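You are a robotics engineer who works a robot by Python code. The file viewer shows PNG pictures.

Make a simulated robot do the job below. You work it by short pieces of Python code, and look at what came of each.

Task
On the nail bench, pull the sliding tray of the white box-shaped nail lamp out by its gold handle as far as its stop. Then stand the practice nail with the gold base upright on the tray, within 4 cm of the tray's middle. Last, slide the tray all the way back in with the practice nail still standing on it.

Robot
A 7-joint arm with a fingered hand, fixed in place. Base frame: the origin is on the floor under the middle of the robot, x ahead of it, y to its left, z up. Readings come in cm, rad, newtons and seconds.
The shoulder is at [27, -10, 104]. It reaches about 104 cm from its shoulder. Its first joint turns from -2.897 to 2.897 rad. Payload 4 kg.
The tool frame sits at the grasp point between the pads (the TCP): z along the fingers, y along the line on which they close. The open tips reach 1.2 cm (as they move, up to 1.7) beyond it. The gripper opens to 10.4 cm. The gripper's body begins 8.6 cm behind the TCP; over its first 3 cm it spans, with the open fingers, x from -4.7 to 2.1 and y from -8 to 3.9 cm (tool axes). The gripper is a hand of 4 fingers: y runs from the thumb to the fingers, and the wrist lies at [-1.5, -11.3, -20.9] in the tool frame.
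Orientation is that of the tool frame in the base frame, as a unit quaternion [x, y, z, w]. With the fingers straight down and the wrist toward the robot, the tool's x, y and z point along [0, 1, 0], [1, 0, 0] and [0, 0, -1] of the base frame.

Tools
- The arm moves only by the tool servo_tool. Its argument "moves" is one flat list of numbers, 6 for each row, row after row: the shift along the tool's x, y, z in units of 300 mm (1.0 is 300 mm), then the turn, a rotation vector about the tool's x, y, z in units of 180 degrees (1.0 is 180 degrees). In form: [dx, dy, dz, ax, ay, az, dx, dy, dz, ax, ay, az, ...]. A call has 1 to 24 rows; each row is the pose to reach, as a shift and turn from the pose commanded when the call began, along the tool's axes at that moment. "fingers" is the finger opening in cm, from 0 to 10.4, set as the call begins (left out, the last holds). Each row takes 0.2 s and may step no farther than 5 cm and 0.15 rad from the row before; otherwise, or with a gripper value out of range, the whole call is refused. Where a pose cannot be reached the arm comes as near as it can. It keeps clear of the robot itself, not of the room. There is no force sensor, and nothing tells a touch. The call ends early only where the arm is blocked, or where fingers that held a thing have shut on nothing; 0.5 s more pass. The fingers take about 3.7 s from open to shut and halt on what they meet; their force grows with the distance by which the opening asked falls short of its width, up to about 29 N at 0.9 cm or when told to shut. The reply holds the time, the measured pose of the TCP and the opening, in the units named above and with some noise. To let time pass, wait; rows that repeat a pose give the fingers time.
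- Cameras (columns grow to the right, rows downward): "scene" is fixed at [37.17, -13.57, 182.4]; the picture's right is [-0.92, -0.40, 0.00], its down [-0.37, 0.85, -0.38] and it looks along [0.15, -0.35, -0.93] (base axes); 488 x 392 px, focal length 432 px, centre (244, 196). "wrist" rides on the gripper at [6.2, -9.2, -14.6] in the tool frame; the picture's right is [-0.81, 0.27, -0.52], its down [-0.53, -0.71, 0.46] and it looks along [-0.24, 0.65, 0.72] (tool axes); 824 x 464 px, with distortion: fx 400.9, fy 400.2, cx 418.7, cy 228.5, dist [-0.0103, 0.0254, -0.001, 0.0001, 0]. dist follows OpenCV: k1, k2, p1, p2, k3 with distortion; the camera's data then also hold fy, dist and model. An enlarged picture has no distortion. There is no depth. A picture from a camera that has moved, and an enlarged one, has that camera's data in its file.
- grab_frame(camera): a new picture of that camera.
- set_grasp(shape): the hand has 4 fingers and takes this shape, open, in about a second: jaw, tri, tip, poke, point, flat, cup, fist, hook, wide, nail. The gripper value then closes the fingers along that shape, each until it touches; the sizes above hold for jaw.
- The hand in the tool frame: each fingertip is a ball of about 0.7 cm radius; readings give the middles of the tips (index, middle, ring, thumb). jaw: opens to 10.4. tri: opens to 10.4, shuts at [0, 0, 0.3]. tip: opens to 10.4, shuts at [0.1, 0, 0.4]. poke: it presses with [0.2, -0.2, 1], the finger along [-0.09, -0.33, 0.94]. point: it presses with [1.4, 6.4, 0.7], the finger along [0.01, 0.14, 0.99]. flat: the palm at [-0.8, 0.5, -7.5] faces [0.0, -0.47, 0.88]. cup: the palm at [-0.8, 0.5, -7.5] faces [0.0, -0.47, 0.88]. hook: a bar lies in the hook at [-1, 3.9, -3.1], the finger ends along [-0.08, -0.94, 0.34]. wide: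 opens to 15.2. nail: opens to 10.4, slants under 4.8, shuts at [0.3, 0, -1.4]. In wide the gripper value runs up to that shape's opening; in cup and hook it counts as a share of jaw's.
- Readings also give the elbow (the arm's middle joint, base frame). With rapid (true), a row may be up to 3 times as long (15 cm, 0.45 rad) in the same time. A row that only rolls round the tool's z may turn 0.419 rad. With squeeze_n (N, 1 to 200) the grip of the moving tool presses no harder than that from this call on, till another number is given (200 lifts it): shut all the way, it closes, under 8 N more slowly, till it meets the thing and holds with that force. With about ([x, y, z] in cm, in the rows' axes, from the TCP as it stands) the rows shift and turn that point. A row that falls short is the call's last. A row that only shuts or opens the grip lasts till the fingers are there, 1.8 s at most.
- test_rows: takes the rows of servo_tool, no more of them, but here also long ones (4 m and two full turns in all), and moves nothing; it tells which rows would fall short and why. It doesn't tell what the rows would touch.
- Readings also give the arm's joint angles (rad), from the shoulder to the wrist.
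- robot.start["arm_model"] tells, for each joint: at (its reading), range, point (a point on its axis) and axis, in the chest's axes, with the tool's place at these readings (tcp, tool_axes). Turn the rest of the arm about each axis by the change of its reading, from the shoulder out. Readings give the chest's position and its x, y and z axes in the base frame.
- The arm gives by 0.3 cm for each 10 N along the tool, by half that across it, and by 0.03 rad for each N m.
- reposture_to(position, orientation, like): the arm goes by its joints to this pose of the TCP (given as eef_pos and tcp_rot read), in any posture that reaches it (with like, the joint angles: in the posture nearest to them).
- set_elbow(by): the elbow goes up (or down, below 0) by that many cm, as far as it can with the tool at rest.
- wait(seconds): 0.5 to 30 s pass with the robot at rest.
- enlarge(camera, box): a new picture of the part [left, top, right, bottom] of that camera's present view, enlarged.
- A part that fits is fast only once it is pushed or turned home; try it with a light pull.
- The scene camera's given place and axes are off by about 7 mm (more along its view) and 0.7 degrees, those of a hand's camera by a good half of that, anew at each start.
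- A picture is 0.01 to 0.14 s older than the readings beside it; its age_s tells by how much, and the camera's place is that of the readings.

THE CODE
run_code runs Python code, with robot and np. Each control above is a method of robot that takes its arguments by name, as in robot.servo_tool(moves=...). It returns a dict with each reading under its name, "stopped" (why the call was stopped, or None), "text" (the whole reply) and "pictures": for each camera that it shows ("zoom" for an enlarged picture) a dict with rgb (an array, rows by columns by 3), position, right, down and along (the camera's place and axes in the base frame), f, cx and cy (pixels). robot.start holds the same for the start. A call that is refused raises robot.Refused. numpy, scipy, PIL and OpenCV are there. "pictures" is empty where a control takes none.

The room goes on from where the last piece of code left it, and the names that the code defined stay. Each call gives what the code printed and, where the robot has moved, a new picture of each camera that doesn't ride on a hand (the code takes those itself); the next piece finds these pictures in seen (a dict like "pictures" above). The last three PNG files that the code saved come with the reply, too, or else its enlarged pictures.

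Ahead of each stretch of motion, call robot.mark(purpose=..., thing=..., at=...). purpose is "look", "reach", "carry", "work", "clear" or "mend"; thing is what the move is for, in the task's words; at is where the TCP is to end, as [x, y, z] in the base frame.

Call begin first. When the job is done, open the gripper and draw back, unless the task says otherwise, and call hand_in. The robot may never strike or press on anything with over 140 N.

Request:
begin()

```text
The code runs in /workdir/runs/start0.
time_s: 0.0
eef_pos: [21.32, -39.14, 108.62]
tcp_rot: [0.707, 0.708, 0.0, -0.001]
opening: 10.37
shape: jaw
fingertips: [[0.67, 5.83, 0.34], [-1.15, 5.86, 0.44], [-2.78, 5.89, 0.09], [0.02, -5.89, 0.2]]
joint angles: [1.979, -0.065, -0.098, 2.206, 0.56, 1.382, -2.293]
elbow: [26.15, -11.11, 146.37]
chest position: [27.16, -0.12, 103.9]
chest axes: [[1.0, 0.0, -0.0012], [0.0, 1.0, 0.0013], [0.0012, -0.0013, 1.0]]
at 0 s; pictures: scene
```

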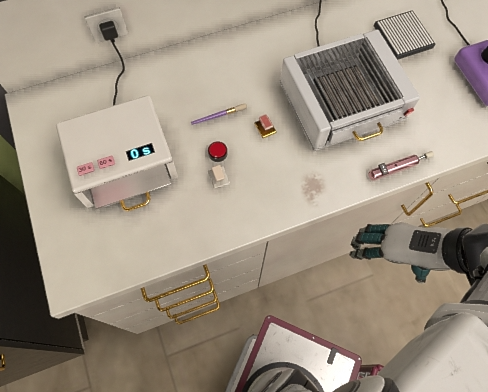

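```python
from PIL import Image
import cv2
print({k:(v if k not in('pictures','text') else '') for k,v in robot.start.items()})
def save(p,name,s=1):
    im=Image.fromarray(p['rgb'])
    if s!=1: im=im.resize((int(im.width*s),int(im.height*s)),Image.LANCZOS)
    im.save(name)
S=robot.start['pictures']['scene']
print({k:v for k,v in S.items() if k!='rgb'})
save(S,'s.png',2.5)
z1=robot.enlarge(camera='scene',box=[45,85,195,225])['pictures']['zoom']; save(z1,'z1.png')
z2=robot.enlarge(camera='scene',box=[185,95,295,200])['pictures']['zoom']; save(z2,'z2.png')
print({k:v for k,v in z1.items() if k!='rgb'},z1['rgb'].shape)
```

```text
{'stopped': None, 'text': '', 'time_s': 0.0, 'eef_pos': [21.32, -39.14, 108.62], 'tcp_rot': [0.707, 0.708, 0.0, -0.001], 'opening': 10.37, 'shape': 'jaw', 'fingertips': [[0.67, 5.83, 0.34], [-1.15, 5.86, 0.44], [-2.78, 5.89, 0.09], [0.02, -5.89, 0.2]], 'joint angles': [1.979, -0.065, -0.098, 2.206, 0.56, 1.382, -2.293], 'elbow': [26.15, -11.11, 146.37], 'chest position': [27.16, -0.12, 103.9], 'chest axes': [[1.0, 0.0, -0.0012], [0.0, 1.0, 0.0013], [0.0012, -0.0013, 1.0]], 'pictures': '', 'arm_model': {'at': [1.97938, -0.06475, -0.09809, 2.20627, 0.55955, 1.3816, -2.29266], 'range': [[-2.86234, 2.86234], [-1.46608, 2.05949], [-2.56563, 2.56563], [0.03491, 2.56563], [-2.86234, 2.86234], [-2.00713, 2.00713], [-3.00197, 3.00197]], 'point': [[-0.1, -9.89, -14.29], [-0.12, -9.87, 0.11], [0.19, -9.1, 12.8], [-1.02, -10.79, 42.68], [-6.96, -21.55, 39.55], [-17.3, -40.42, 25.75], [-13.08, -40.43, 20.16]], 'axis': [[0.0012, -0.0013, -1.0], [0.9177, -0.3973, 0.0016], [0.0245, 0.0606, 0.9979], [0.8744, -0.4851, 0.008], [-0.4045, -0.738, -0.5401], [0.5989, -0.6601, 0.4535], [0.6028, -0.0012, -0.7979]], 'slides': [False, False, False, False, False, False, False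], 'tcp': [-5.93, -38.95, 4.83], 'tool_axes': [[0.0, 1.0, -0.0015], [1.0, 0.0, 0.0012], [0.0012, -0.0015, -1.0]]}}
{'position': array([ 37.17, -13.57, 182.4 ]), 'right': array([-0.9163, -0.4005,  0.    ]), 'down': array([-0.3705,  0.8476, -0.3798]), 'along': array([ 0.1521, -0.348 , -0.9251]), 'f': 432.1, 'cx': 244.0, 'cy': 196.0, 'age_s': 0.041}
{'position': array([ 37.17, -13.57, 182.4 ]), 'right': array([-0.9163, -0.4005,  0.    ]), 'down': array([-0.3705,  0.8476, -0.3798]), 'along': array([ 0.1521, -0.348 , -0.9251]), 'f': 1210.0, 'cx': 591.2, 'cy': 310.8, 'age_s': 0.041} (392, 488, 3)
at 0 s; pictures: s.png, z1.png, z2.png
```

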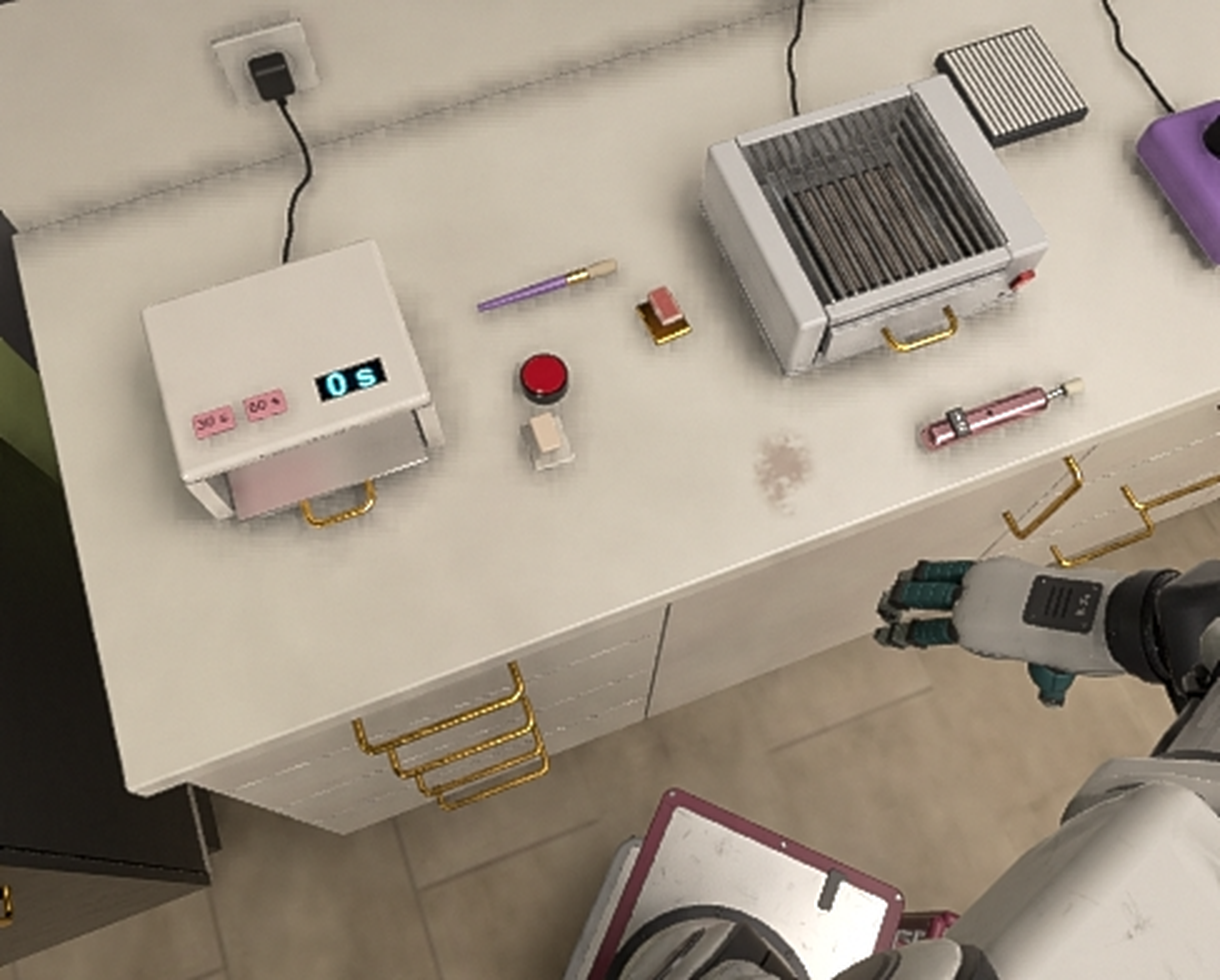

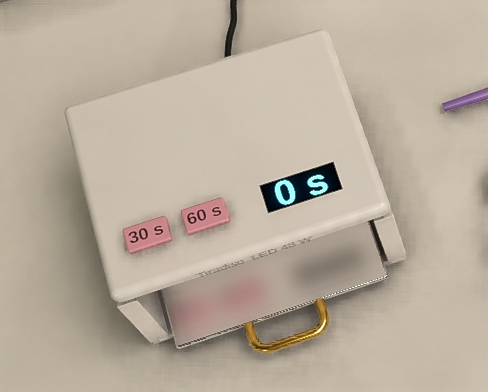

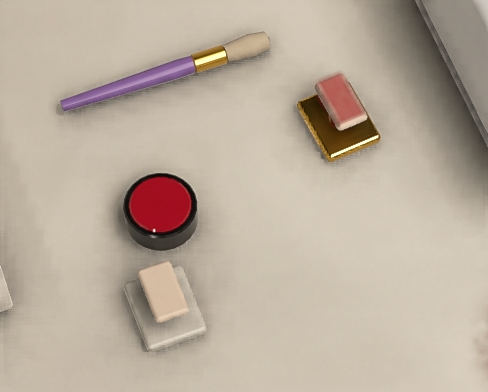

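```python
W0=robot.grab_frame(camera='wrist')['pictures']['wrist']; save(W0,'w.png',1.5)
print({k:v for k,v in W0.items() if k!='rgb'})
z3=robot.enlarge(camera='scene',box=[100,165,182,231])['pictures']['zoom']; save(z3,'z1.png',2)
z4=robot.enlarge(camera='scene',box=[235,100,295,148])['pictures']['zoom']; save(z4,'z2.png',2)
```

```text
{'position': array([ 12.17, -32.88, 123.07]), 'right': array([ 0.2748, -0.8109,  0.5167]), 'down': array([-0.7144, -0.5318, -0.4547]), 'along': array([ 0.6435, -0.2442, -0.7254]), 'f': 400.9, 'cx': 418.7, 'cy': 228.5, 'fy': 400.2, 'dist': array([-0.0103,  0.0254, -0.001 ,  0.0001,  0.    ]), 'model': 'radial', 'age_s': 0.028}
at 0 s; pictures: w.png, z1.png, z2.png
```

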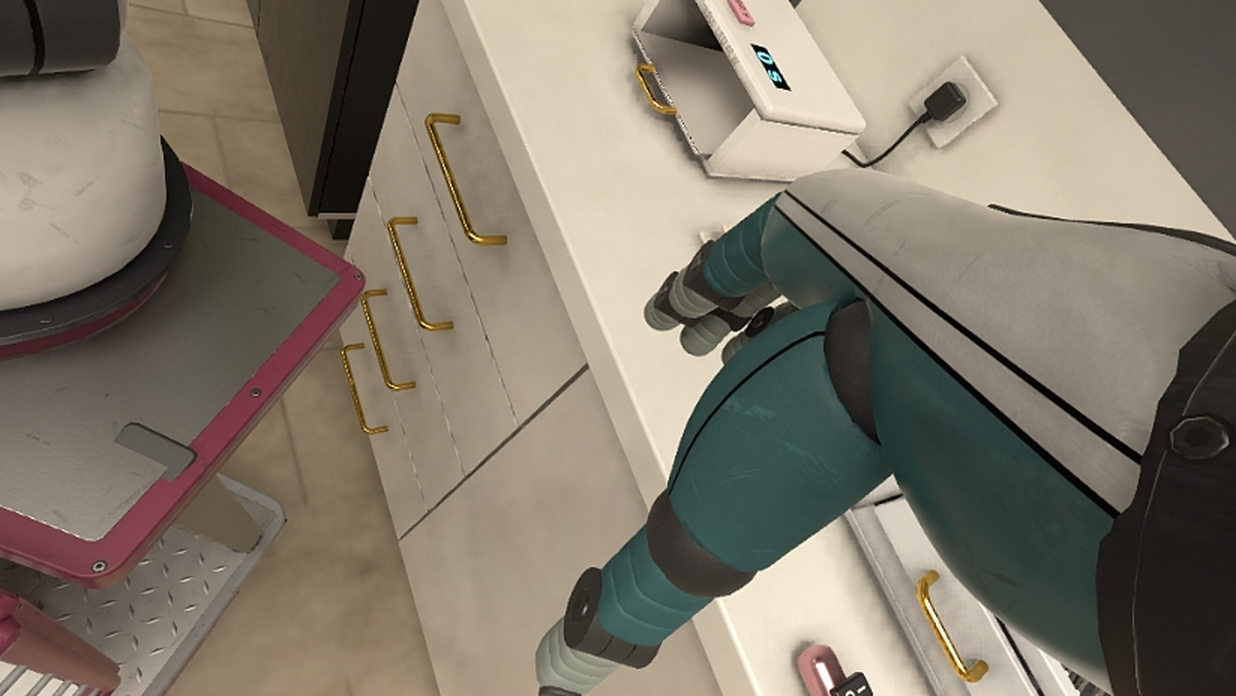

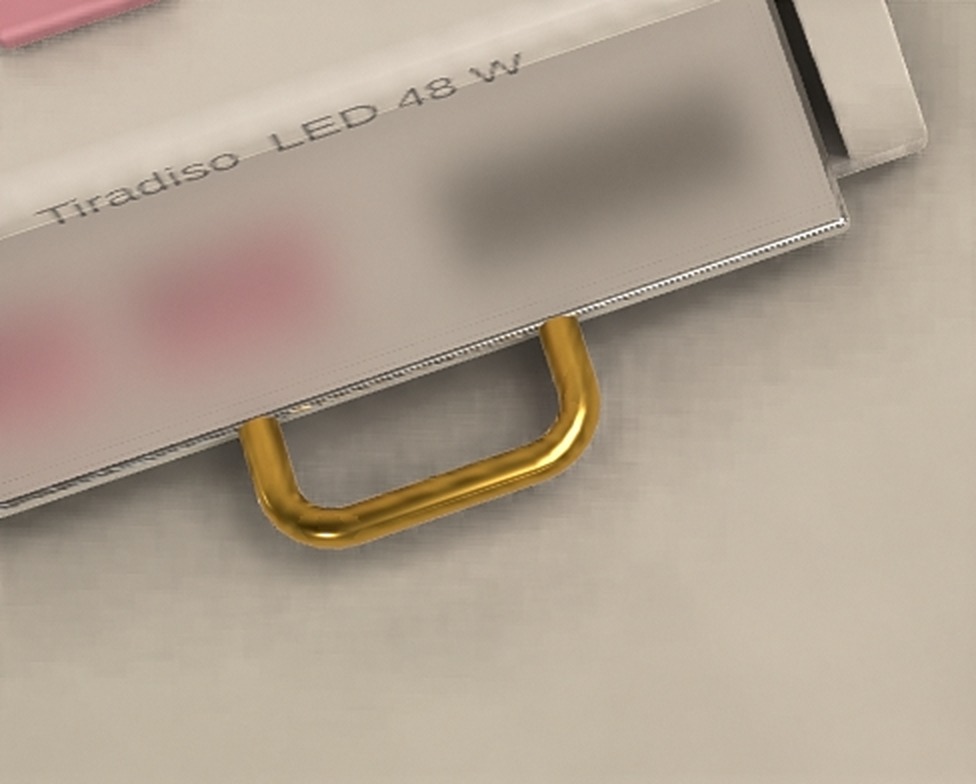

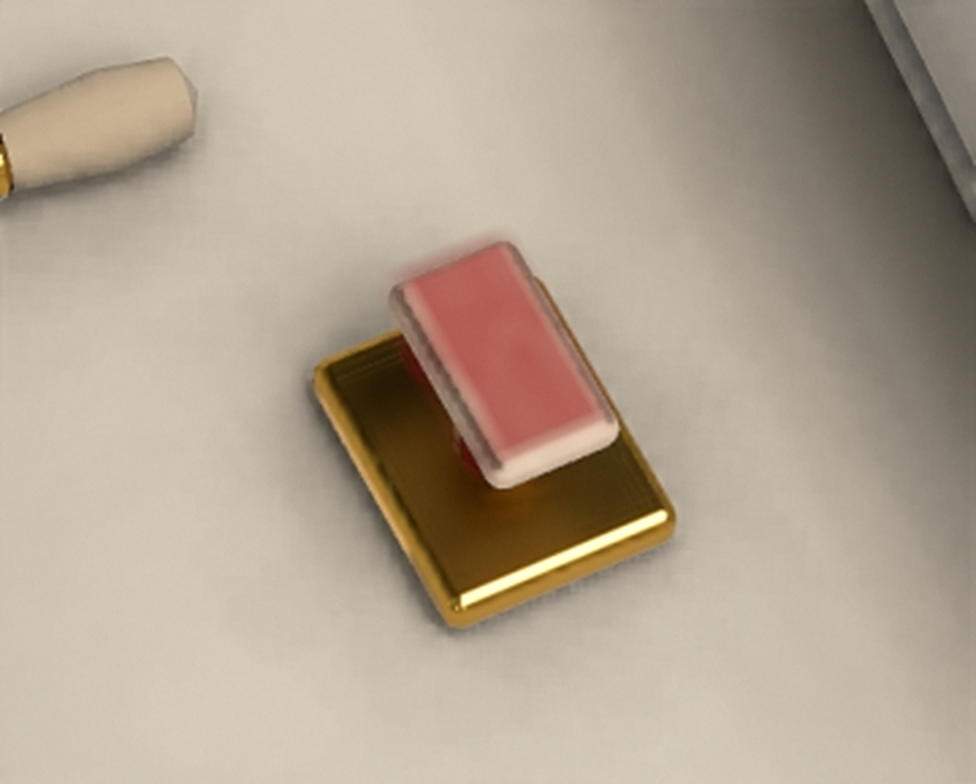

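```python
z5=robot.enlarge(camera='wrist',box=[400,0,620,124])['pictures']['zoom']; save(z5,'z1.png',1.5)
print({k:v for k,v in z5.items() if k!='rgb'},z5['rgb'].shape)
z6=robot.enlarge(camera='scene',box=[45,90,200,215])['pictures']['zoom']; save(z6,'z2.png',2.5)
print({k:v for k,v in z6.items() if k!='rgb'},z6['rgb'].shape)
z7=robot.enlarge(camera='wrist',box=[390,15,530,94])['pictures']['zoom']; save(z7,'z3.png',1.5)
```

```text
{'position': array([ 12.17, -32.88, 123.07]), 'right': array([ 0.2748, -0.8109,  0.5167]), 'down': array([-0.7144, -0.5318, -0.4547]), 'along': array([ 0.6435, -0.2442, -0.7254]), 'f': 1485.8, 'cx': 73.5, 'cy': 847.4, 'age_s': 0.028} (460, 824, 3)
{'position': array([ 37.17, -13.57, 182.4 ]), 'right': array([-0.9163, -0.4005,  0.    ]), 'down': array([-0.3705,  0.8476, -0.3798]), 'along': array([ 0.1521, -0.348 , -0.9251]), 'f': 1355.2, 'cx': 625.0, 'cy': 332.4, 'age_s': 0.041} (392, 488, 3)
at 0 s; pictures: z1.png, z2.png, z3.png
```

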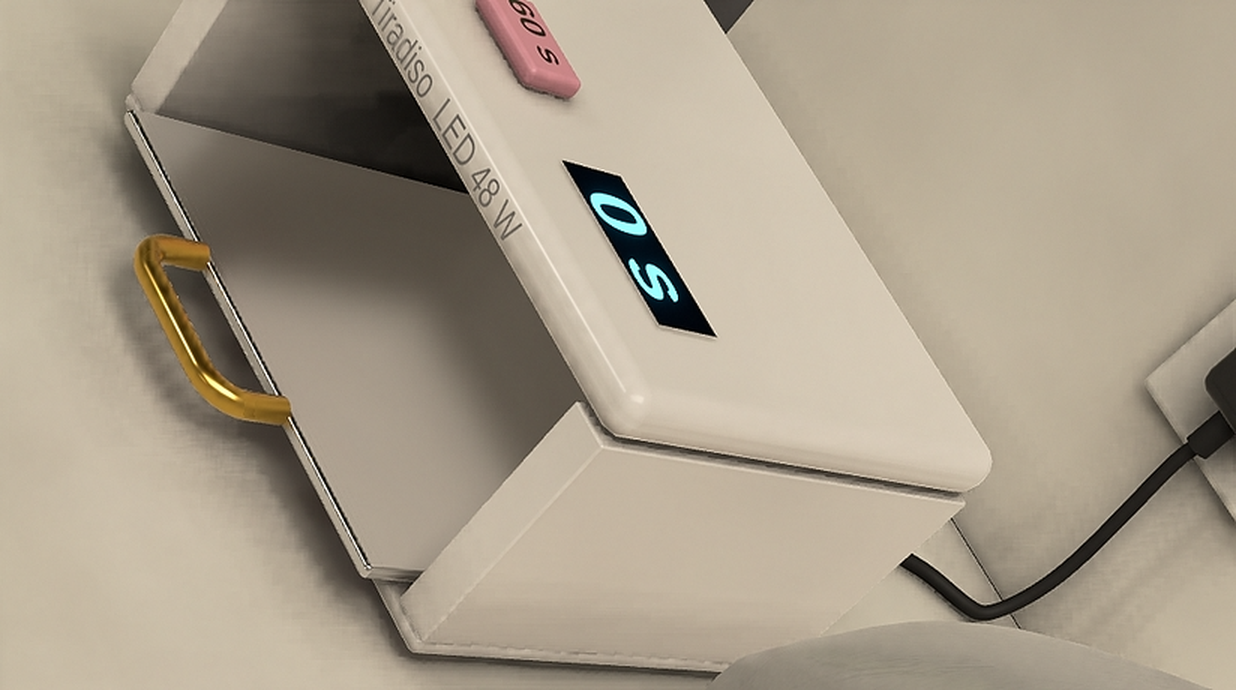

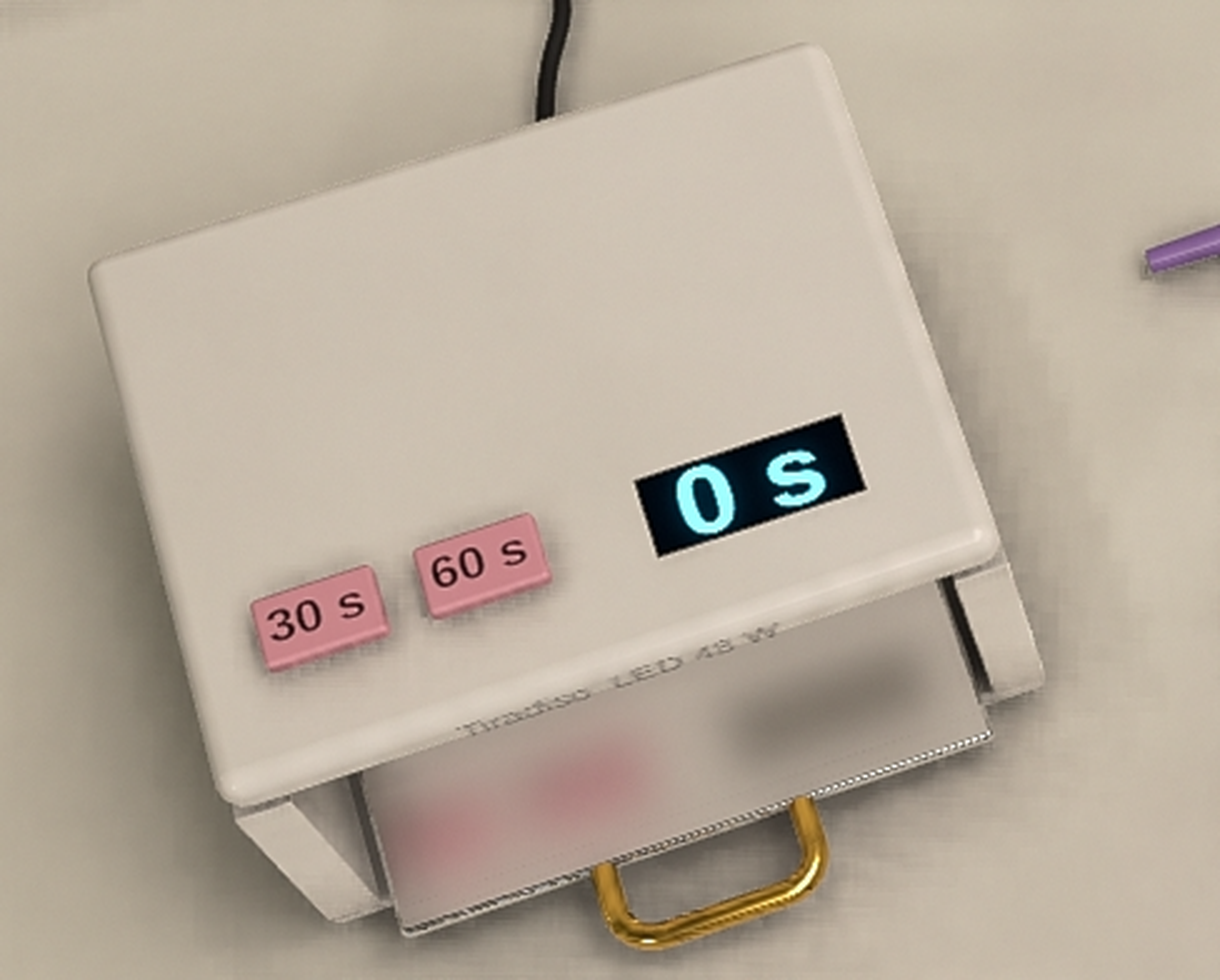

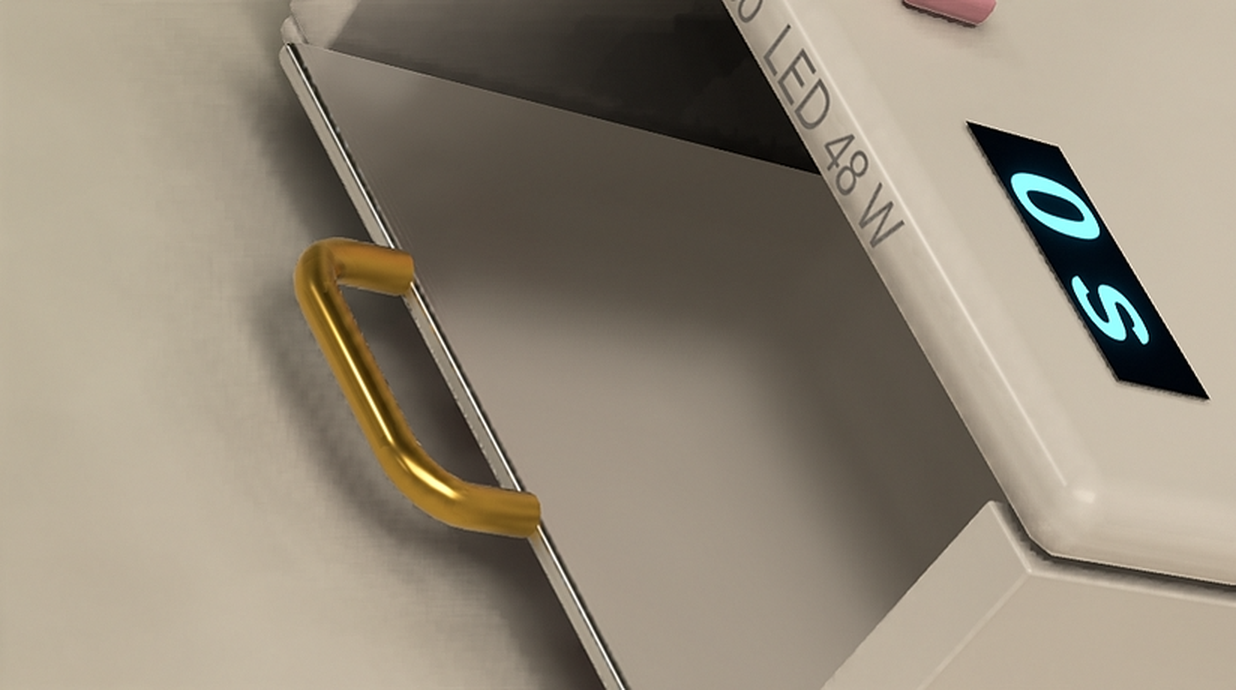

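```python
np.set_printoptions(precision=2,suppress=True,linewidth=150)
from scipy.spatial.transform import Rotation as Rot, Slerp
def ray(p,u,v,s=1):
    u=(u+.5)/s-.5 if False else u/s; v=v/s
    if p.get('dist') is not None:
        K=np.array([[p['f'],0,p['cx']],[0,p['fy'],p['cy']],[0,0,1]])
        x,y=cv2.undistortPoints(np.array([[[u,v]]],float),K,np.array(p['dist']))[0,0]
    else: x,y=(u-p['cx'])/p['f'],(v-p['cy'])/p['f']
    d=p['along']+x*p['right']+y*p['down']
    return np.array(p['position'],float),d/np.linalg.norm(d)
def tri(*rays):
    A=np.zeros((3,3));b=np.zeros(3)
    for o,d in rays:
        M=np.eye(3)-np.outer(d,d);A+=M;b+=M@o
    X=np.linalg.solve(A,b)
    return X,[round(float(np.linalg.norm(np.cross(X-o,d))),2) for o,d in rays]
def onz(r,z):
    o,d=r; return o+d*(z-o[2])/d[2]
def proj(p,X,s=1):
    d=np.array(X)-p['position']; z=d@p['along']
    return np.array([p['cx']+p['f']*(d@p['right'])/z,p['cy']+p.get('fy',p['f'])*(d@p['down'])/z])*s
pairs={'dispFL':((659,557),(563,160)),'dispBL':((635,481),(620,176)),'dispBR':((841,414),(716,337)),'dispFR':((866,489),(659,324)),
'trayL':((405,935),(130,112)),'trayR':((992,735),(368,572)),'hL':((603,866),(209,257)),'hR':((803,800),(289,410)),
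'baseR':((1044,688),(412,651)),'wallRtop':((1006,562),(603,446)),'wallRtopin':((953,577),(581,402)),'wallRbotin':((992,692),(402,598)),'barmid':((730,915),(178,327))}
for k,(a,b) in pairs.items():
    print(k,*tri(ray(z6,*a,2.5),ray(z5,*b,1.5)))
# others
o={'dr1L':((357,720),(459,120)),'dr1R':((513,663),(505,240)),'dustL':((886,330),(936,575)),'dustR':((950,310),(985,665)),'plug':((270,73),(942,101))}
for k,(a,b) in o.items():
    print(k,*tri(ray(S,*a,2.5),ray(W0,*b,1.5)))
```

```text
dispFL [ 76.85 -42.04  99.06] [0.37, 0.37]
dispBL [ 78.62 -43.82  99.07] [0.38, 0.38]
dispBR [ 74.42 -48.01  99.06] [0.36, 0.36]
dispFR [ 72.66 -46.2   99.04] [0.35, 0.35]
trayL [ 81.82 -31.48  90.03] [0.34, 0.34]
trayR [ 69.15 -44.01  90.03] [0.31, 0.31]
hL [ 77.62 -35.71  90.09] [0.29, 0.29]
hR [ 73.22 -39.88  90.21] [0.29, 0.29]
baseR [ 68.75 -46.38  89.13] [0.26, 0.26]
wallRtop [ 68.71 -46.43  97.33] [0.34, 0.34]
wallRtopin [ 69.85 -45.43  97.34] [0.32, 0.32]
wallRbotin [ 69.96 -45.42  89.57] [0.31, 0.31]
barmid [ 73.54 -35.93  89.91] [0.26, 0.26]
dr1L [ 67.35 -21.1   76.58] [0.24, 0.24]
dr1R [ 55.87 -32.27  76.76] [0.19, 0.19]
dustL [ 34.55 -71.36  94.94] [0.18, 0.18]
dustR [ 29.82 -75.53  95.27] [0.27, 0.27]
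plug [ 97.73 -69.73 101.56] [0.74, 0.74]
at 0 s; pictures: none, as the robot has not moved
```

```python
ZB=88.9
for k,a in {'roofFL':(225,795),'roofFR':(995,545),'roofBR':(818,44),'roofBL':(88,268)}.items(): print(k,onz(ray(z6,*a,2.5),98.7))
for k,a in {'bFL':(455,622),'bFR':(677,527),'bBL':(313,370),'bBR':(540,277)}.items(): print(k,onz(ray(z4,*a,2),ZB+.4))
for z in (91,92,93):
  print(z,[onz(ray(z4,*a,2),z) for a in [(497,487),(620,435),(508,238),(388,292),(503,362)]])
for k,a in {'edgeL':(130,792),'edgeM':(668,590),'edgeR':(1219,385),'backL':(17,236),'backR':(790,8),'jar':(544,385),'nail2':(548,445),'dustFL':(788,375),'brushtip':(615,268)}.items(): print(k,onz(ray(S,*a,2.5),ZB))

state=dict(robot.start)
cmdP=np.array(state['eef_pos'],float); cmdR=Rot.from_quat(state['tcp_rot'])
def rows_for(poses,P=None,R=None):
    P=cmdP if P is None else P; R=cmdR if R is None else R
    out=[]
    for p,r in poses:
        out+=list(R.inv().apply(np.array(p)-P)/30)+list((R.inv()*r).as_rotvec()/np.pi)
    return [float(x) for x in out]
def ori(yaw,tilt=0,roll=0):
    # yaw: heading of tool y (deg); tilt: fingers lean forward along +y heading
    a=np.radians(yaw); y=np.array([np.cos(a),np.sin(a),0]); z=np.array([0,0,-1.]); x=np.cross(y,z)
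    return Rot.from_matrix(np.c_[x,y,z])*Rot.from_rotvec([-np.radians(tilt),0,0])*Rot.from_rotvec([0,np.radians(roll),0])
print(ori(-45.3,15).as_matrix())
n=np.array([-.703,.711,0]); u=np.array([.711,.703,0]); bar=np.array([73.54,-35.93,90.0])
for tilt in (10,15,20):
    R=ori(-45.3,tilt)
    r=robot.test_rows(moves=rows_for([(bar+n*5+[0,0,12],R),(bar,R),(bar+n*8,R),(bar+n*11,R),(bar+n*13,R),(bar+n*15,R)]))
    print(tilt,r['text'])
```

```text
roofFL [ 84.22 -31.64  98.7 ]
roofFR [ 68.74 -46.6   98.7 ]
roofBR [ 81.13 -59.26  98.7 ]
roofBL [ 96.64 -44.11  98.7 ]
bFL [ 54.37 -64.59  89.3 ]
bFR [ 51.9  -67.47  89.3 ]
bBL [ 58.08 -67.81  89.3 ]
bBR [ 55.51 -70.75  89.3 ]
91 [array([ 54.37, -66.04,  91.  ]), array([ 53.02, -67.62,  91.  ]), array([ 55.89, -70.15,  91.  ]), array([ 57.19, -68.54,  91.  ]), array([ 55.12, -68.09,  91.  ])]
92 [array([ 54.18, -65.47,  92.  ]), array([ 52.84, -67.03,  92.  ]), array([ 55.69, -69.54,  92.  ]), array([ 56.97, -67.94,  92.  ]), array([ 54.92, -67.5 ,  92.  ])]
93 [array([ 53.99, -64.9 ,  93.  ]), array([ 52.67, -66.44,  93.  ]), array([ 55.48, -68.92,  93.  ]), array([ 56.75, -67.33,  93.  ]), array([ 54.73, -66.9 ,  93.  ])]
edgeL [78.48 -7.5  88.9 ]
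edgeM [ 43.85 -41.91  88.9 ]
edgeR [  2.59 -82.65  88.9 ]
backL [120.2 -50.2  88.9]
backR [  57.55 -111.68   88.9 ]
jar [ 62.87 -56.3   88.9 ]
nail2 [ 59.81 -50.62  88.9 ]
dustFL [ 41.46 -66.86  88.9 ]
brushtip [ 61.9  -71.42  88.9 ]
[[ 0.71  0.68  0.18]
 [ 0.7  -0.69 -0.18]
 [ 0.    0.26 -0.97]]
10 would fall short: row 1, 4, 5, 6 (row 1: joint 4 at its end (1 is at the shoulder); short by 24.8 cm and 0.419 rad; no clear posture reaches the last pose from here; it does with the tool turned by [0.192, 0.192, 0.0] rad about the base axes)
fingertips at the last pose, as now bent (base frame): [[67.4, -29.0, 90.8], [66.3, -30.3, 90.7], [65.0, -31.4, 91.1], [58.9, -21.2, 88.9]]
15 would fall short: row 1, 2, 3, 4, 5, 6 (row 1: joint 4 at its end (1 is at the shoulder); short by 27.2 cm and 0.471 rad; no clear posture reaches the last pose from here; it does with the tool turned by [0.367, 0.367, 0.0] rad about the base axes)
fingertips at the last pose, as now bent (base frame): [[67.3, -28.9, 91.3], [66.2, -30.2, 91.2], [64.9, -31.4, 91.6], [59.0, -21.3, 88.4]]
20 would fall short: row 1, 2, 3, 4, 5, 6 (row 1: joint 4 at its end (1 is at the shoulder); short by 28.9 cm and 0.506 rad; no clear posture reaches the last pose from here; it does with the tool turned by [0.367, 0.367, 0.0] rad about the base axes)
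fingertips at the last pose, as now bent (base frame): [[67.3, -28.9, 91.8], [66.1, -30.1, 91.7], [64.8, -31.2, 92.1], [59.1, -21.4, 87.9]]
at 0 s; pictures: scene
```

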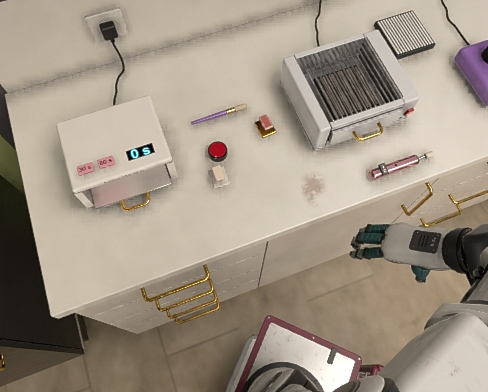

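```python
AM=robot.start['arm_model']; CP=np.array(robot.start['chest position']); CA=np.array(robot.start['chest axes']).T
def fk(q):
    R=np.eye(3);t=np.zeros(3);pts=[]
    for i in range(7):
        p=np.array(AM['point'][i]);a=np.array(AM['axis'][i]);pts.append(CP+CA@(R@p+t))
        Ri=Rot.from_rotvec(a*(q[i]-AM['at'][i])).as_matrix()
        t=R@(p-Ri@p)+t;R=R@Ri
    return CP+CA@(R@np.array(AM['tcp'])+t),CA@R@np.array(AM['tool_axes']).T,pts
q=np.array(AM['at']);q[3]=2.5656
P,R,pts=fk(q);print('min wrist dist',np.linalg.norm(pts[5]-pts[1]),pts[1])
SH=pts[1]
def wd(p,R): return np.linalg.norm(p+R.apply([-1.5,-11.3,-20.9])-SH)
via=[(np.array([38,-47,108.]),ori(-10,2)),(np.array([58,-45,104.]),ori(-28,4)),(bar+n*2+[0,0,8],ori(-45.3,8)),(bar,ori(-45.3,10))]
for t2 in (0,-5,-10,-15):
    ps=via+[(bar+n*d,ori(-45.3,10+(t2-10)*min(1,d/10))) for d in (4,8,10,12,14,16)]
    print(t2,[round(wd(*p),1) for p in ps]); print(robot.test_rows(moves=rows_for(ps))['text'])
```

```text
min wrist dist 30.750643636463003 [ 27.04  -9.99 104.  ]
0 [np.float64(43.9), np.float64(41.1), np.float64(39.7), np.float64(39.0), np.float64(36.7), np.float64(34.5), np.float64(33.4), np.float64(31.6), np.float64(29.9), np.float64(28.2)]
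would fall short: row 9, 10 (row 9: joint 4 at its end (1 is at the shoulder); short by 1.1 cm and 0.0 rad; no clear posture reaches the last pose from here; it does with the tool turned by [0.192, 0.192, 0.0] rad about the base axes)
fingertips at the last pose, as now bent (base frame): [[66.7, -28.3, 89.8], [65.6, -29.6, 89.7], [64.4, -30.8, 90.1], [58.1, -20.4, 89.9]]
-5 [np.float64(43.9), np.float64(41.1), np.float64(39.7), np.float64(39.0), np.float64(37.4), np.float64(35.9), np.float64(35.3), np.float64(33.5), np.float64(31.7), np.float64(30.0)]
would fall short: row 10 (row 10: joint 4 at its end (1 is at the shoulder); short by 1.0 cm and 0.0 rad; no clear posture reaches the last pose from here; it does with the tool turned by [0.192, 0.192, 0.0] rad about the base axes)
fingertips at the last pose, as now bent (base frame): [[66.7, -28.3, 89.3], [65.6, -29.6, 89.2], [64.4, -30.8, 89.6], [58.1, -20.4, 90.4]]
-10 [np.float64(43.9), np.float64(41.1), np.float64(39.7), np.float64(39.0), np.float64(38.1), np.float64(37.5), np.float64(37.2), np.float64(35.4), np.float64(33.6), np.float64(31.9)]
every row is in reach
fingertips at the last pose, as now bent (base frame): [[66.6, -28.2, 88.8], [65.5, -29.5, 88.7], [64.3, -30.7, 89.1], [58.1, -20.5, 90.9]]
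-15 [np.float64(43.9), np.float64(41.1), np.float64(39.7), np.float64(39.0), np.float64(38.9), np.float64(39.0), np.float64(39.1), np.float64(37.3), np.float64(35.5), np.float64(33.7)]
every row is in reach
fingertips at the last pose, as now bent (base frame): [[66.5, -28.1, 88.3], [65.4, -29.4, 88.2], [64.2, -30.6, 88.6], [58.2, -20.5, 91.4]]
at 0 s; pictures: scene
```

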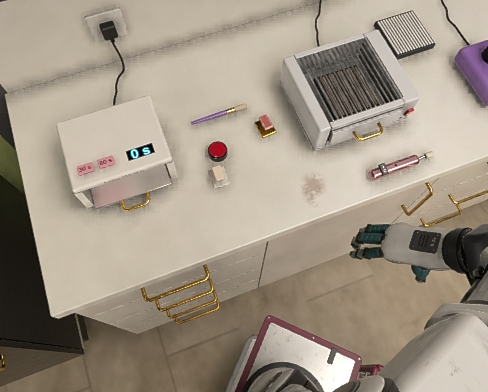

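```python
from scipy.interpolate import CubicSpline, PchipInterpolator
log=[]
def servo(poses,**kw):
    global cmdP,cmdR,state
    r=robot.servo_tool(moves=rows_for(poses),**kw)
    state=r; log.append(r)
    cmdP,cmdR=np.array(poses[-1][0],float),poses[-1][1]
    P=np.array(r['eef_pos']);R=Rot.from_quat(r['tcp_rot'])
    print('t',r['time_s'],'stopped',r['stopped'],'pos',P,'err',P-cmdP,'roterr(deg)',np.degrees((cmdR.inv()*R).as_rotvec()),'open',r['opening'])
    if r['stopped']: print(r['text'])
    return r
def path(way,N,ease=True):
    Ps=np.array([cmdP]+[w[0] for w in way]); Rs=[cmdR]+[w[1] for w in way]
    seg=[max(np.linalg.norm(Ps[i+1]-Ps[i]),25*(Rs[i].inv()*Rs[i+1]).magnitude(),1e-3) for i in range(len(way))]
    s=np.r_[0,np.cumsum(seg)]
    rv=np.array([(Rs[0].inv()*r).as_rotvec() for r in Rs])
    fp=PchipInterpolator(s,Ps);fr=PchipInterpolator(s,rv)
    t=np.arange(1,N+1)/N
    if ease: t=0.25*t+0.75*(1-np.cos(np.pi*t))/2
    return [(fp(x*s[-1]),Rs[0]*Rot.from_rotvec(fr(x*s[-1]))) for x in t]
def tips(r=None):
    r=r or state
    return np.array(r['eef_pos'])+Rot.from_quat(r['tcp_rot']).apply(r['fingertips'])
pre=bar+n*2.0+[0,0,6]
robot.mark(purpose='reach',thing='gold handle of the nail lamp tray',at=[float(x) for x in bar])
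r=robot.set_grasp(shape='tip'); print(r['text'])
ps=path([(np.array([38,-46,108.]),ori(-10,2)),(np.array([57,-43,104.]),ori(-28,5)),(pre,ori(-45.3,10))],19)
print(robot.test_rows(moves=rows_for(ps))['text'])
r=servo(ps,fingers=2.4); print(r['text'])
W1=robot.grab_frame(camera='wrist')['pictures']['wrist']; save(W1,'w.png',1.5)
```

```text
time_s: 0.9
eef_pos: [21.32, -39.14, 108.66]
tcp_rot: [0.707, 0.708, 0.0, -0.001]
opening: 10.34
shape: tip
fingertips: [[-0.01, 5.73, 0.27], [-0.89, -0.27, -4.3], [-2.48, -0.7, -5.01], [0.02, -5.89, 0.2]]
joint angles: [1.979, -0.065, -0.098, 2.206, 0.559, 1.382, -2.29]
elbow: [26.13, -11.05, 146.72]
chest position: [27.16, -0.12, 103.9]
chest axes: [[1.0, 0.0, -0.0011], [0.0, 1.0, 0.0013], [0.0011, -0.0013, 1.0]]
every row is in reach
fingertips at the last pose, as now bent (base frame): [[76.1, -38.7, 96.8], [70.7, -34.5, 100.3], [69.2, -35.2, 100.9], [68.0, -30.5, 94.9]]
t 8.4 stopped None pos [ 72.13 -34.47  96.2 ] err [-0.    0.04  0.2 ] roterr(deg) [ 0.07 -0.01  0.22] open 2.32
time_s: 8.4
eef_pos: [72.13, -34.47, 96.2]
tcp_rot: [0.922, 0.377, 0.033, 0.08]
opening: 2.32
shape: tip
fingertips: [[-0.01, 1.94, 0.36], [-0.86, -0.33, -4.68], [-2.5, -0.75, -5.51], [0.02, -2.02, 0.35]]
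joint angles: [-0.6, 0.48, -1.206, 2.358, 2.519, 0.25, -2.054]
elbow: [46.11, -1.28, 140.64]
joints allow a turn about the tool's z of: [5.585, -4.363]
chest position: [27.21, -0.07, 103.89]
chest axes: [[1.0, 0.0001, -0.0016], [-0.0001, 1.0, 0.0008], [0.0016, -0.0008, 1.0]]
at 8 s; pictures: scene, w.png
```

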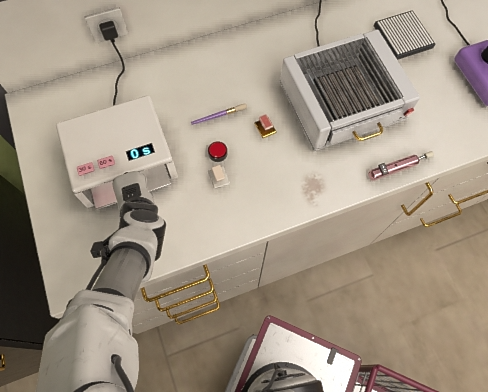

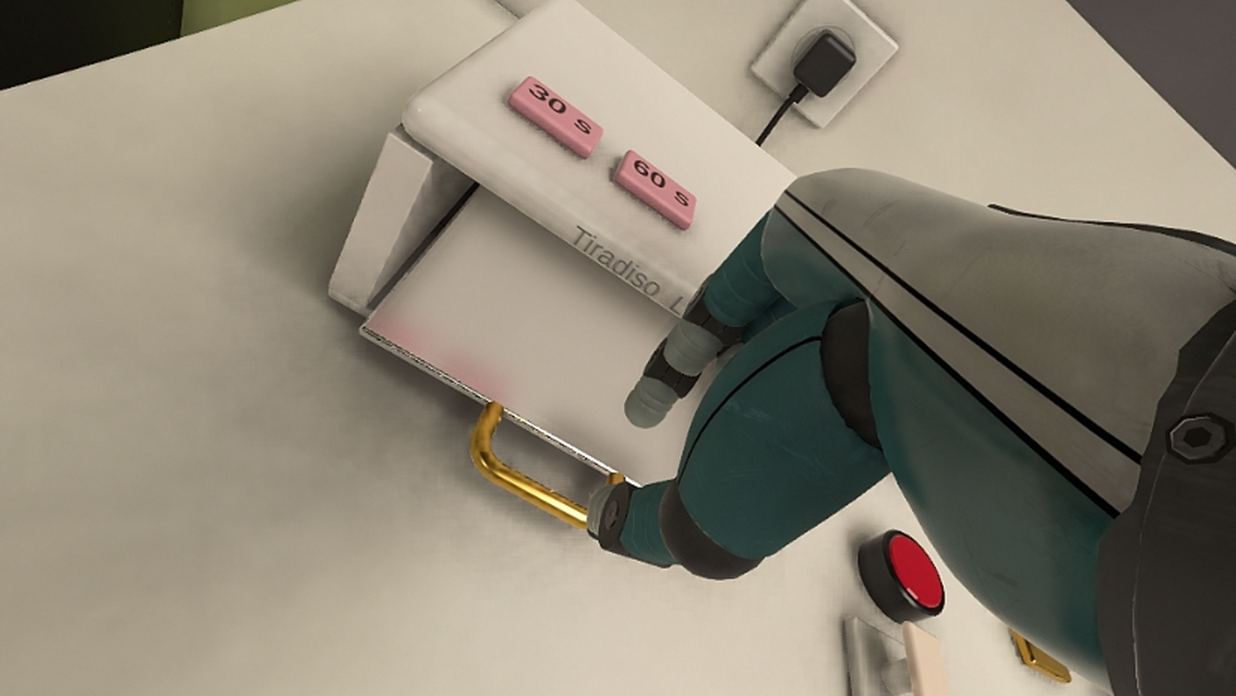

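```python
a1=robot.enlarge(camera='wrist',box=[200,180,520,380])['pictures']['zoom']; save(a1,'z1.png',1.5)
a2=robot.enlarge(camera='wrist',box=[540,340,760,464])['pictures']['zoom']; save(a2,'z2.png',1.5)
a3=robot.enlarge(camera='wrist',box=[240,30,560,230])['pictures']['zoom']; save(a3,'z3.png',1.5)
st1=state
for k in ('trayL','hL','hR','barmid'):
    a,b=pairs[k]; X=tri(ray(z6,*a,2.5),ray(z5,*b,1.5))[0]; print(k,proj(a1,X,1.5))
for X in tips(): print(X,proj(a1,X,1.5))
```

```text
trayL [237.95 117.  ]
hL [546.47 293.23]
hR [824.77 458.4 ]
barmid [644.13 501.34]
[ 73.51 -35.88  96.18] [854.35 315.64]
[ 70.72 -34.27 100.75] [1117.08  343.81]
[ 69.16 -35.02 101.5 ] [1287.24  427.04]
[ 70.79 -33.08  95.51] [769.47 565.89]
at 8 s; pictures: z1.png, z2.png, z3.png
```

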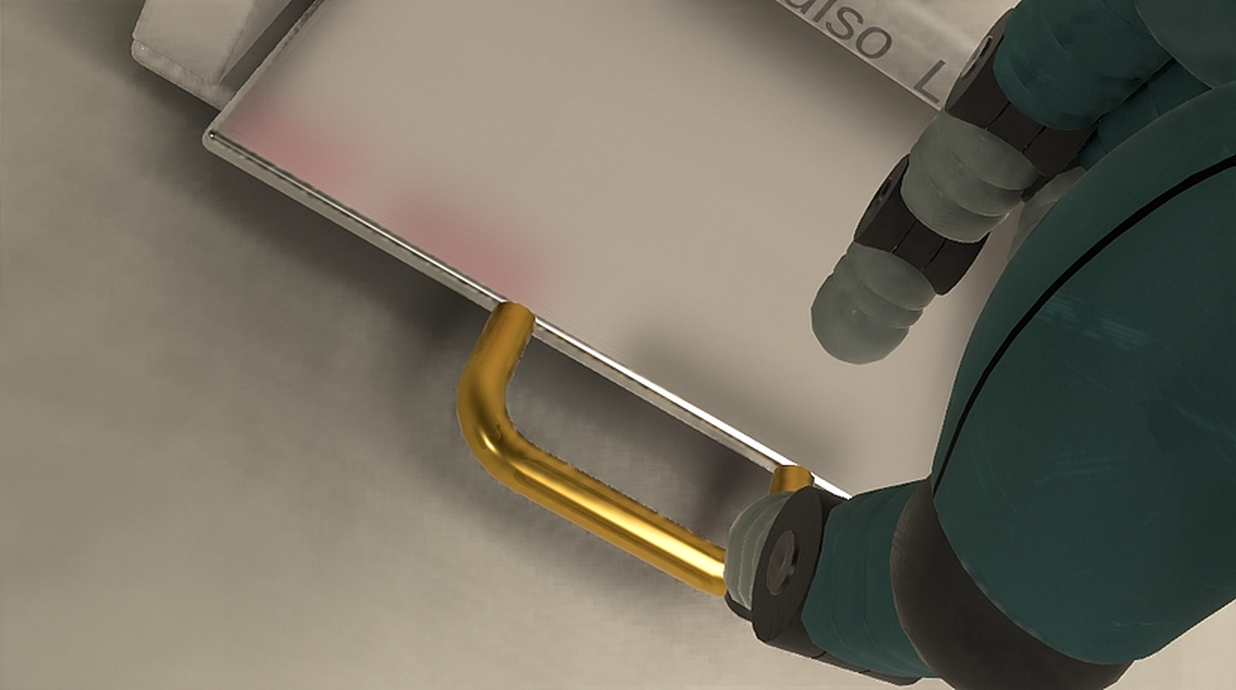

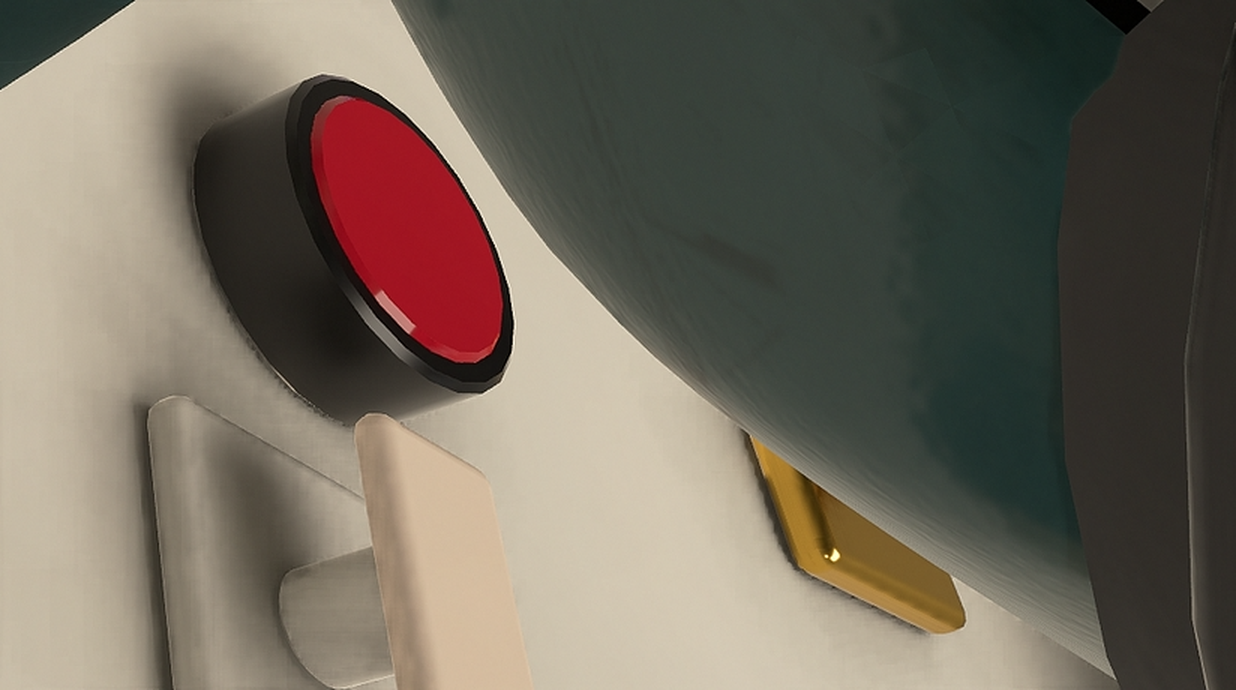

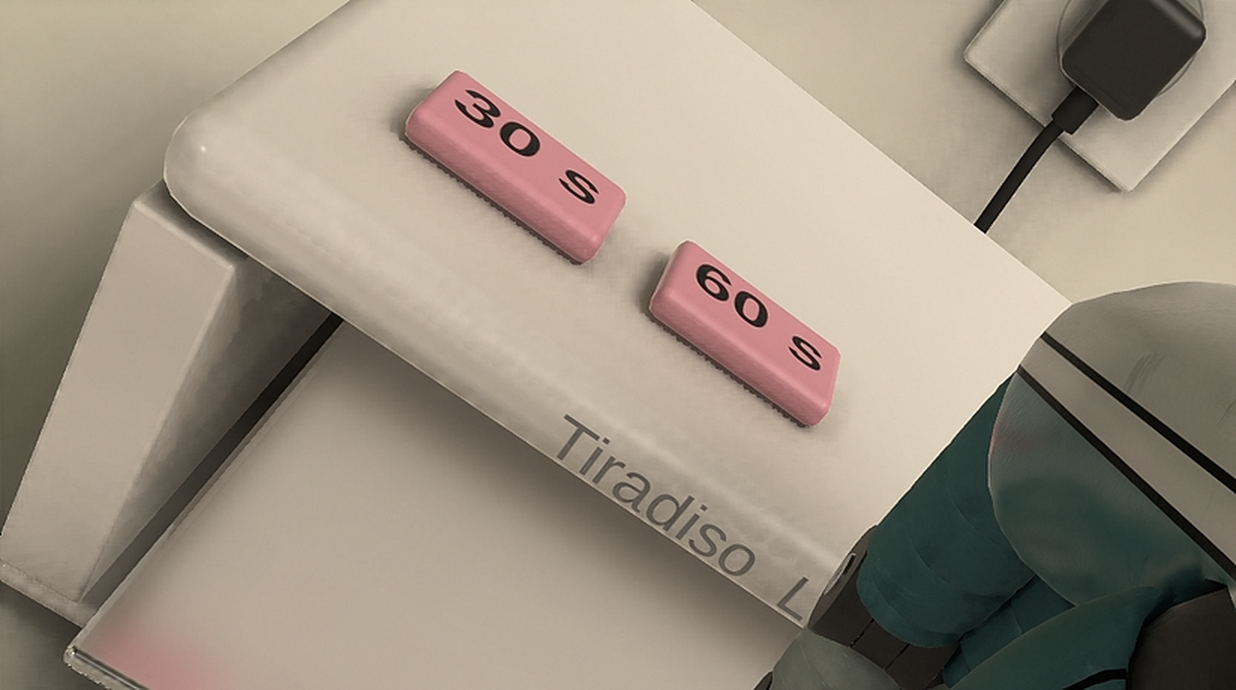

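```python
from scipy.optimize import least_squares
def isS(p): return np.linalg.norm(p['position']-S['position'])<.1
def corr(p,c):
    c=c[:6] if isS(p) else c[6:12]
    M=np.c_[p['right'],p['down'],p['along']]
    M2=M@Rot.from_rotvec(np.radians(c[3:])).as_matrix()
    q=dict(p); q['position']=p['position']+M@c[:3]; q['right'],q['down'],q['along']=M2.T
    return q
obs={k:[(z6,a,2.5),(z5,b,1.5)] for k,(a,b) in pairs.items() if k!='barmid'}
obs['trayL']=[(z6,(405,932),2.5),(z7,(289,45),1.5),(a1,(211,134),1.5)]
obs['hL']=[(z3,(259,422),2),(z7,(411,274),1.5),(a1,(516,313),1.5)]
obs['hR']=[(z3,(559,322),2),(z7,(535,515),1.5),(a1,(793,475),1.5)]
obs['60_0']=[(z6,(472,567),2.5),(z5,(532,22),1.5),(a3,(750,308),1.5)]
obs['60_s']=[(z6,(513,552),2.5),(z5,(549,55),1.5),(a3,(806,352),1.5)]
obs['30_0']=[(z6,(308,620),2.5),(a3,(519,140),1.5)]
obs['o']=[(z3,(224,161),2),(z5,(421,84),1.5),(a3,(736,557),1.5)]
obs['wLo']=[(z6,(238,817),2.5),(a3,(135,203),1.5)]
obs['wLi']=[(z6,(291,802),2.5),(a3,(232,265),1.5)]
obs['baseL']=[(z6,(330,921),2.5),(z5,(128,100),1.5),(a1,(135,48),1.5)]
obs['gFL']=[(z4,(458,607),2),(a2,(832,555),1.5)]
obs['sockL']=[(z5,(1147,382),1.5),(a3,(966,57),1.5)]
obs['sockR']=[(W0,(940,147),1.5),(a3,(1128,191),1.5)]
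fixed=[(a1,(861,312),1.5,tips(st1)[0])]
def BA(verbose=True):
    keys=list(obs)
    X0=np.array([tri(*[ray(p,*a,s) for p,a,s in obs[k]])[0] for k in keys])
    def res(x):
        c=x[:12];X=x[12:].reshape(-1,3);out=list(c/np.array([.5,.5,.9,.5,.5,.5,.3,.3,.4,.3,.3,.3]))
        for k,P in zip(keys,X):
            for p,a,s in obs[k]:
                d=np.linalg.norm(P-p['position'])
                out+=list((proj(corr(p,c),P,s)-a)/s/p['f']*d/np.hypot(.05,.001*d))
        for p,a,s,P in fixed:
            out+=list((proj(corr(p,c),P,s)-a)/s/p['f']*np.linalg.norm(P-p['position'])/.08)
        return np.array(out)
    sol=least_squares(res,np.r_[np.zeros(12),X0.ravel()])
    sd=np.sqrt(np.diag(np.linalg.inv(sol.jac.T@sol.jac)))
    PT=dict(zip(keys,sol.x[12:].reshape(-1,3)))
    if verbose:
        print('c',sol.x[:12],'cost',sol.cost)
        for i,k in enumerate(keys): print(k,PT[k],sd[12+3*i:15+3*i],'u,n',np.round([PT[k]@u,PT[k]@n],2))
    return sol.x[:12],PT
C,PT=BA()
zh=(PT['hL'][2]+PT['hR'][2])/2
for p,a,s in [(z3,(445,487),2),(a1,(620,522),1.5),(z7,(360,378),1.5)]:
    X=onz(ray(corr(p,C),*a,s),zh);print(X,X@u,X@n)
```

```text
c [-0.18  0.32  0.22 -0.26 -0.07 -0.39  0.09  0.05  0.04  0.03 -0.51  0.34] cost 9.684539779904199
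dispFL [ 76.85 -41.55  98.64] [0.17 0.23 0.23] u,n [ 25.43 -83.57]
dispBL [ 78.64 -43.33  98.62] [0.18 0.23 0.24] u,n [ 25.45 -86.09]
dispBR [ 74.46 -47.54  98.57] [0.17 0.22 0.23] u,n [ 19.52 -86.15]
dispFR [ 72.69 -45.74  98.58] [0.17 0.21 0.23] u,n [ 19.53 -83.62]
trayL [ 81.73 -30.94  89.76] [0.16 0.24 0.25] u,n [ 36.36 -79.45]
trayR [ 69.14 -43.49  89.61] [0.19 0.21 0.24] u,n [ 18.58 -79.53]
hL [ 77.57 -35.11  89.67] [0.13 0.23 0.23] u,n [ 30.47 -79.5 ]
hR [ 73.3  -39.3   89.65] [0.11 0.22 0.22] u,n [ 24.48 -79.47]
baseR [ 68.75 -45.87  88.68] [0.2  0.21 0.24] u,n [ 16.63 -80.95]
wallRtop [ 68.73 -45.96  96.88] [0.18 0.2  0.23] u,n [ 16.56 -81.  ]
wallRtopin [ 69.86 -44.97  96.9 ] [0.17 0.21 0.23] u,n [ 18.06 -81.08]
wallRbotin [ 69.96 -44.9   89.13] [0.19 0.21 0.24] u,n [ 18.18 -81.11]
60_0 [ 81.03 -38.99  99.36] [0.13 0.24 0.22] u,n [ 30.2  -84.69]
60_s [ 80.24 -39.86  99.28] [0.12 0.24 0.21] u,n [ 29.03 -84.75]
30_0 [ 84.17 -35.83  99.37] [0.18 0.26 0.23] u,n [ 34.66 -84.65]
o [ 77.15 -37.3   97.73] [0.12 0.23 0.22] u,n [ 28.63 -80.76]
wLo [ 84.19 -30.55  96.96] [0.23 0.26 0.26] u,n [ 38.38 -80.91]
wLi [ 83.03 -31.52  97.08] [0.22 0.26 0.26] u,n [ 36.87 -80.78]
baseL [ 84.36 -30.63  88.78] [0.18 0.25 0.26] u,n [ 38.45 -81.08]
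gFL [ 54.6  -64.25  88.54] [0.14 0.29 0.27] u,n [ -6.35 -84.07]
sockL [101.22 -67.23  96.89] [0.17 0.29 0.22] u,n [  24.7  -118.96]
sockR [ 95.44 -72.92  96.99] [0.15 0.27 0.22] u,n [  16.6  -118.94]
[ 73.61 -35.4   89.66] 27.44858530617011 -76.9124960175299
[ 73.43 -35.31  89.66] 27.383190253923765 -76.7301874356506
[ 73.44 -35.33  89.66] 27.380666351421432 -76.7484200625514
at 8 s; pictures: none, as the robot has not moved
```

```python
def B(uu,nn,z): return u*uu+n*nn+np.array([0,0,z])
Rm=Rot.from_quat(st1['tcp_rot']);Pm=np.array(st1['eef_pos'])
for a in [(975,58),(880,197)]:
    o_,d_=ray(corr(a1,C),*a,1.5); o_=Rm.inv().apply(o_-Pm); d_=Rm.inv().apply(d_)
    print([o_+d_*(x-o_[0])/d_[0] for x in (1.0,1.4)])
g=B(27.45,-76.62,89.95)
r=servo(path([(B(27.45,-76.3,93.0),ori(-45.3,10)),(g+[0,0,1.5],ori(-45.3,10))],6),fingers=1.85)
print(r['fingertips'],[(X@u,X@n,X[2]) for X in tips()[[0,3]]])
b1=robot.enlarge(camera='wrist',box=[230,170,550,370])['pictures']['zoom']; save(b1,'z1.png',1.5); st2=state
b2=robot.enlarge(camera='scene',box=[85,140,185,220])['pictures']['zoom']; save(b2,'z2.png',2)
for k in ('trayL','hL','hR','baseL'): print(k,proj(corr(b1,C),PT[k],1.5))
print(proj(corr(b1,C),tips()[0],1.5))
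```

```text
[array([ 1.  ,  3.88, -3.05]), array([ 1.4 ,  2.86, -3.94])]
[array([ 1.  ,  2.37, -1.44]), array([ 1.4 ,  1.46, -2.46])]
t 10.0 stopped None pos [ 73.21 -35.38  91.72] err [-0.17 -0.2   0.27] roterr(deg) [ 0.07 -0.01  0.22] open 1.6
[[0.01, 1.51, 0.41], [-0.86, -0.33, -4.68], [-2.5, -0.75, -5.51], [0.02, -1.76, 0.37]] [(np.float64(27.184956379180996), np.float64(-78.17970745896277), np.float64(91.5765527527203)), (np.float64(27.20619041798455), np.float64(-74.9522908097813), np.float64(91.05203618678367))]
trayL [147.76  42.42]
hL [507.93 262.15]
hR [826.98 457.11]
baseL [ 53.58 -50.92]
[742.91 370.42]
at 10 s; pictures: scene, z1.png, z2.png
```

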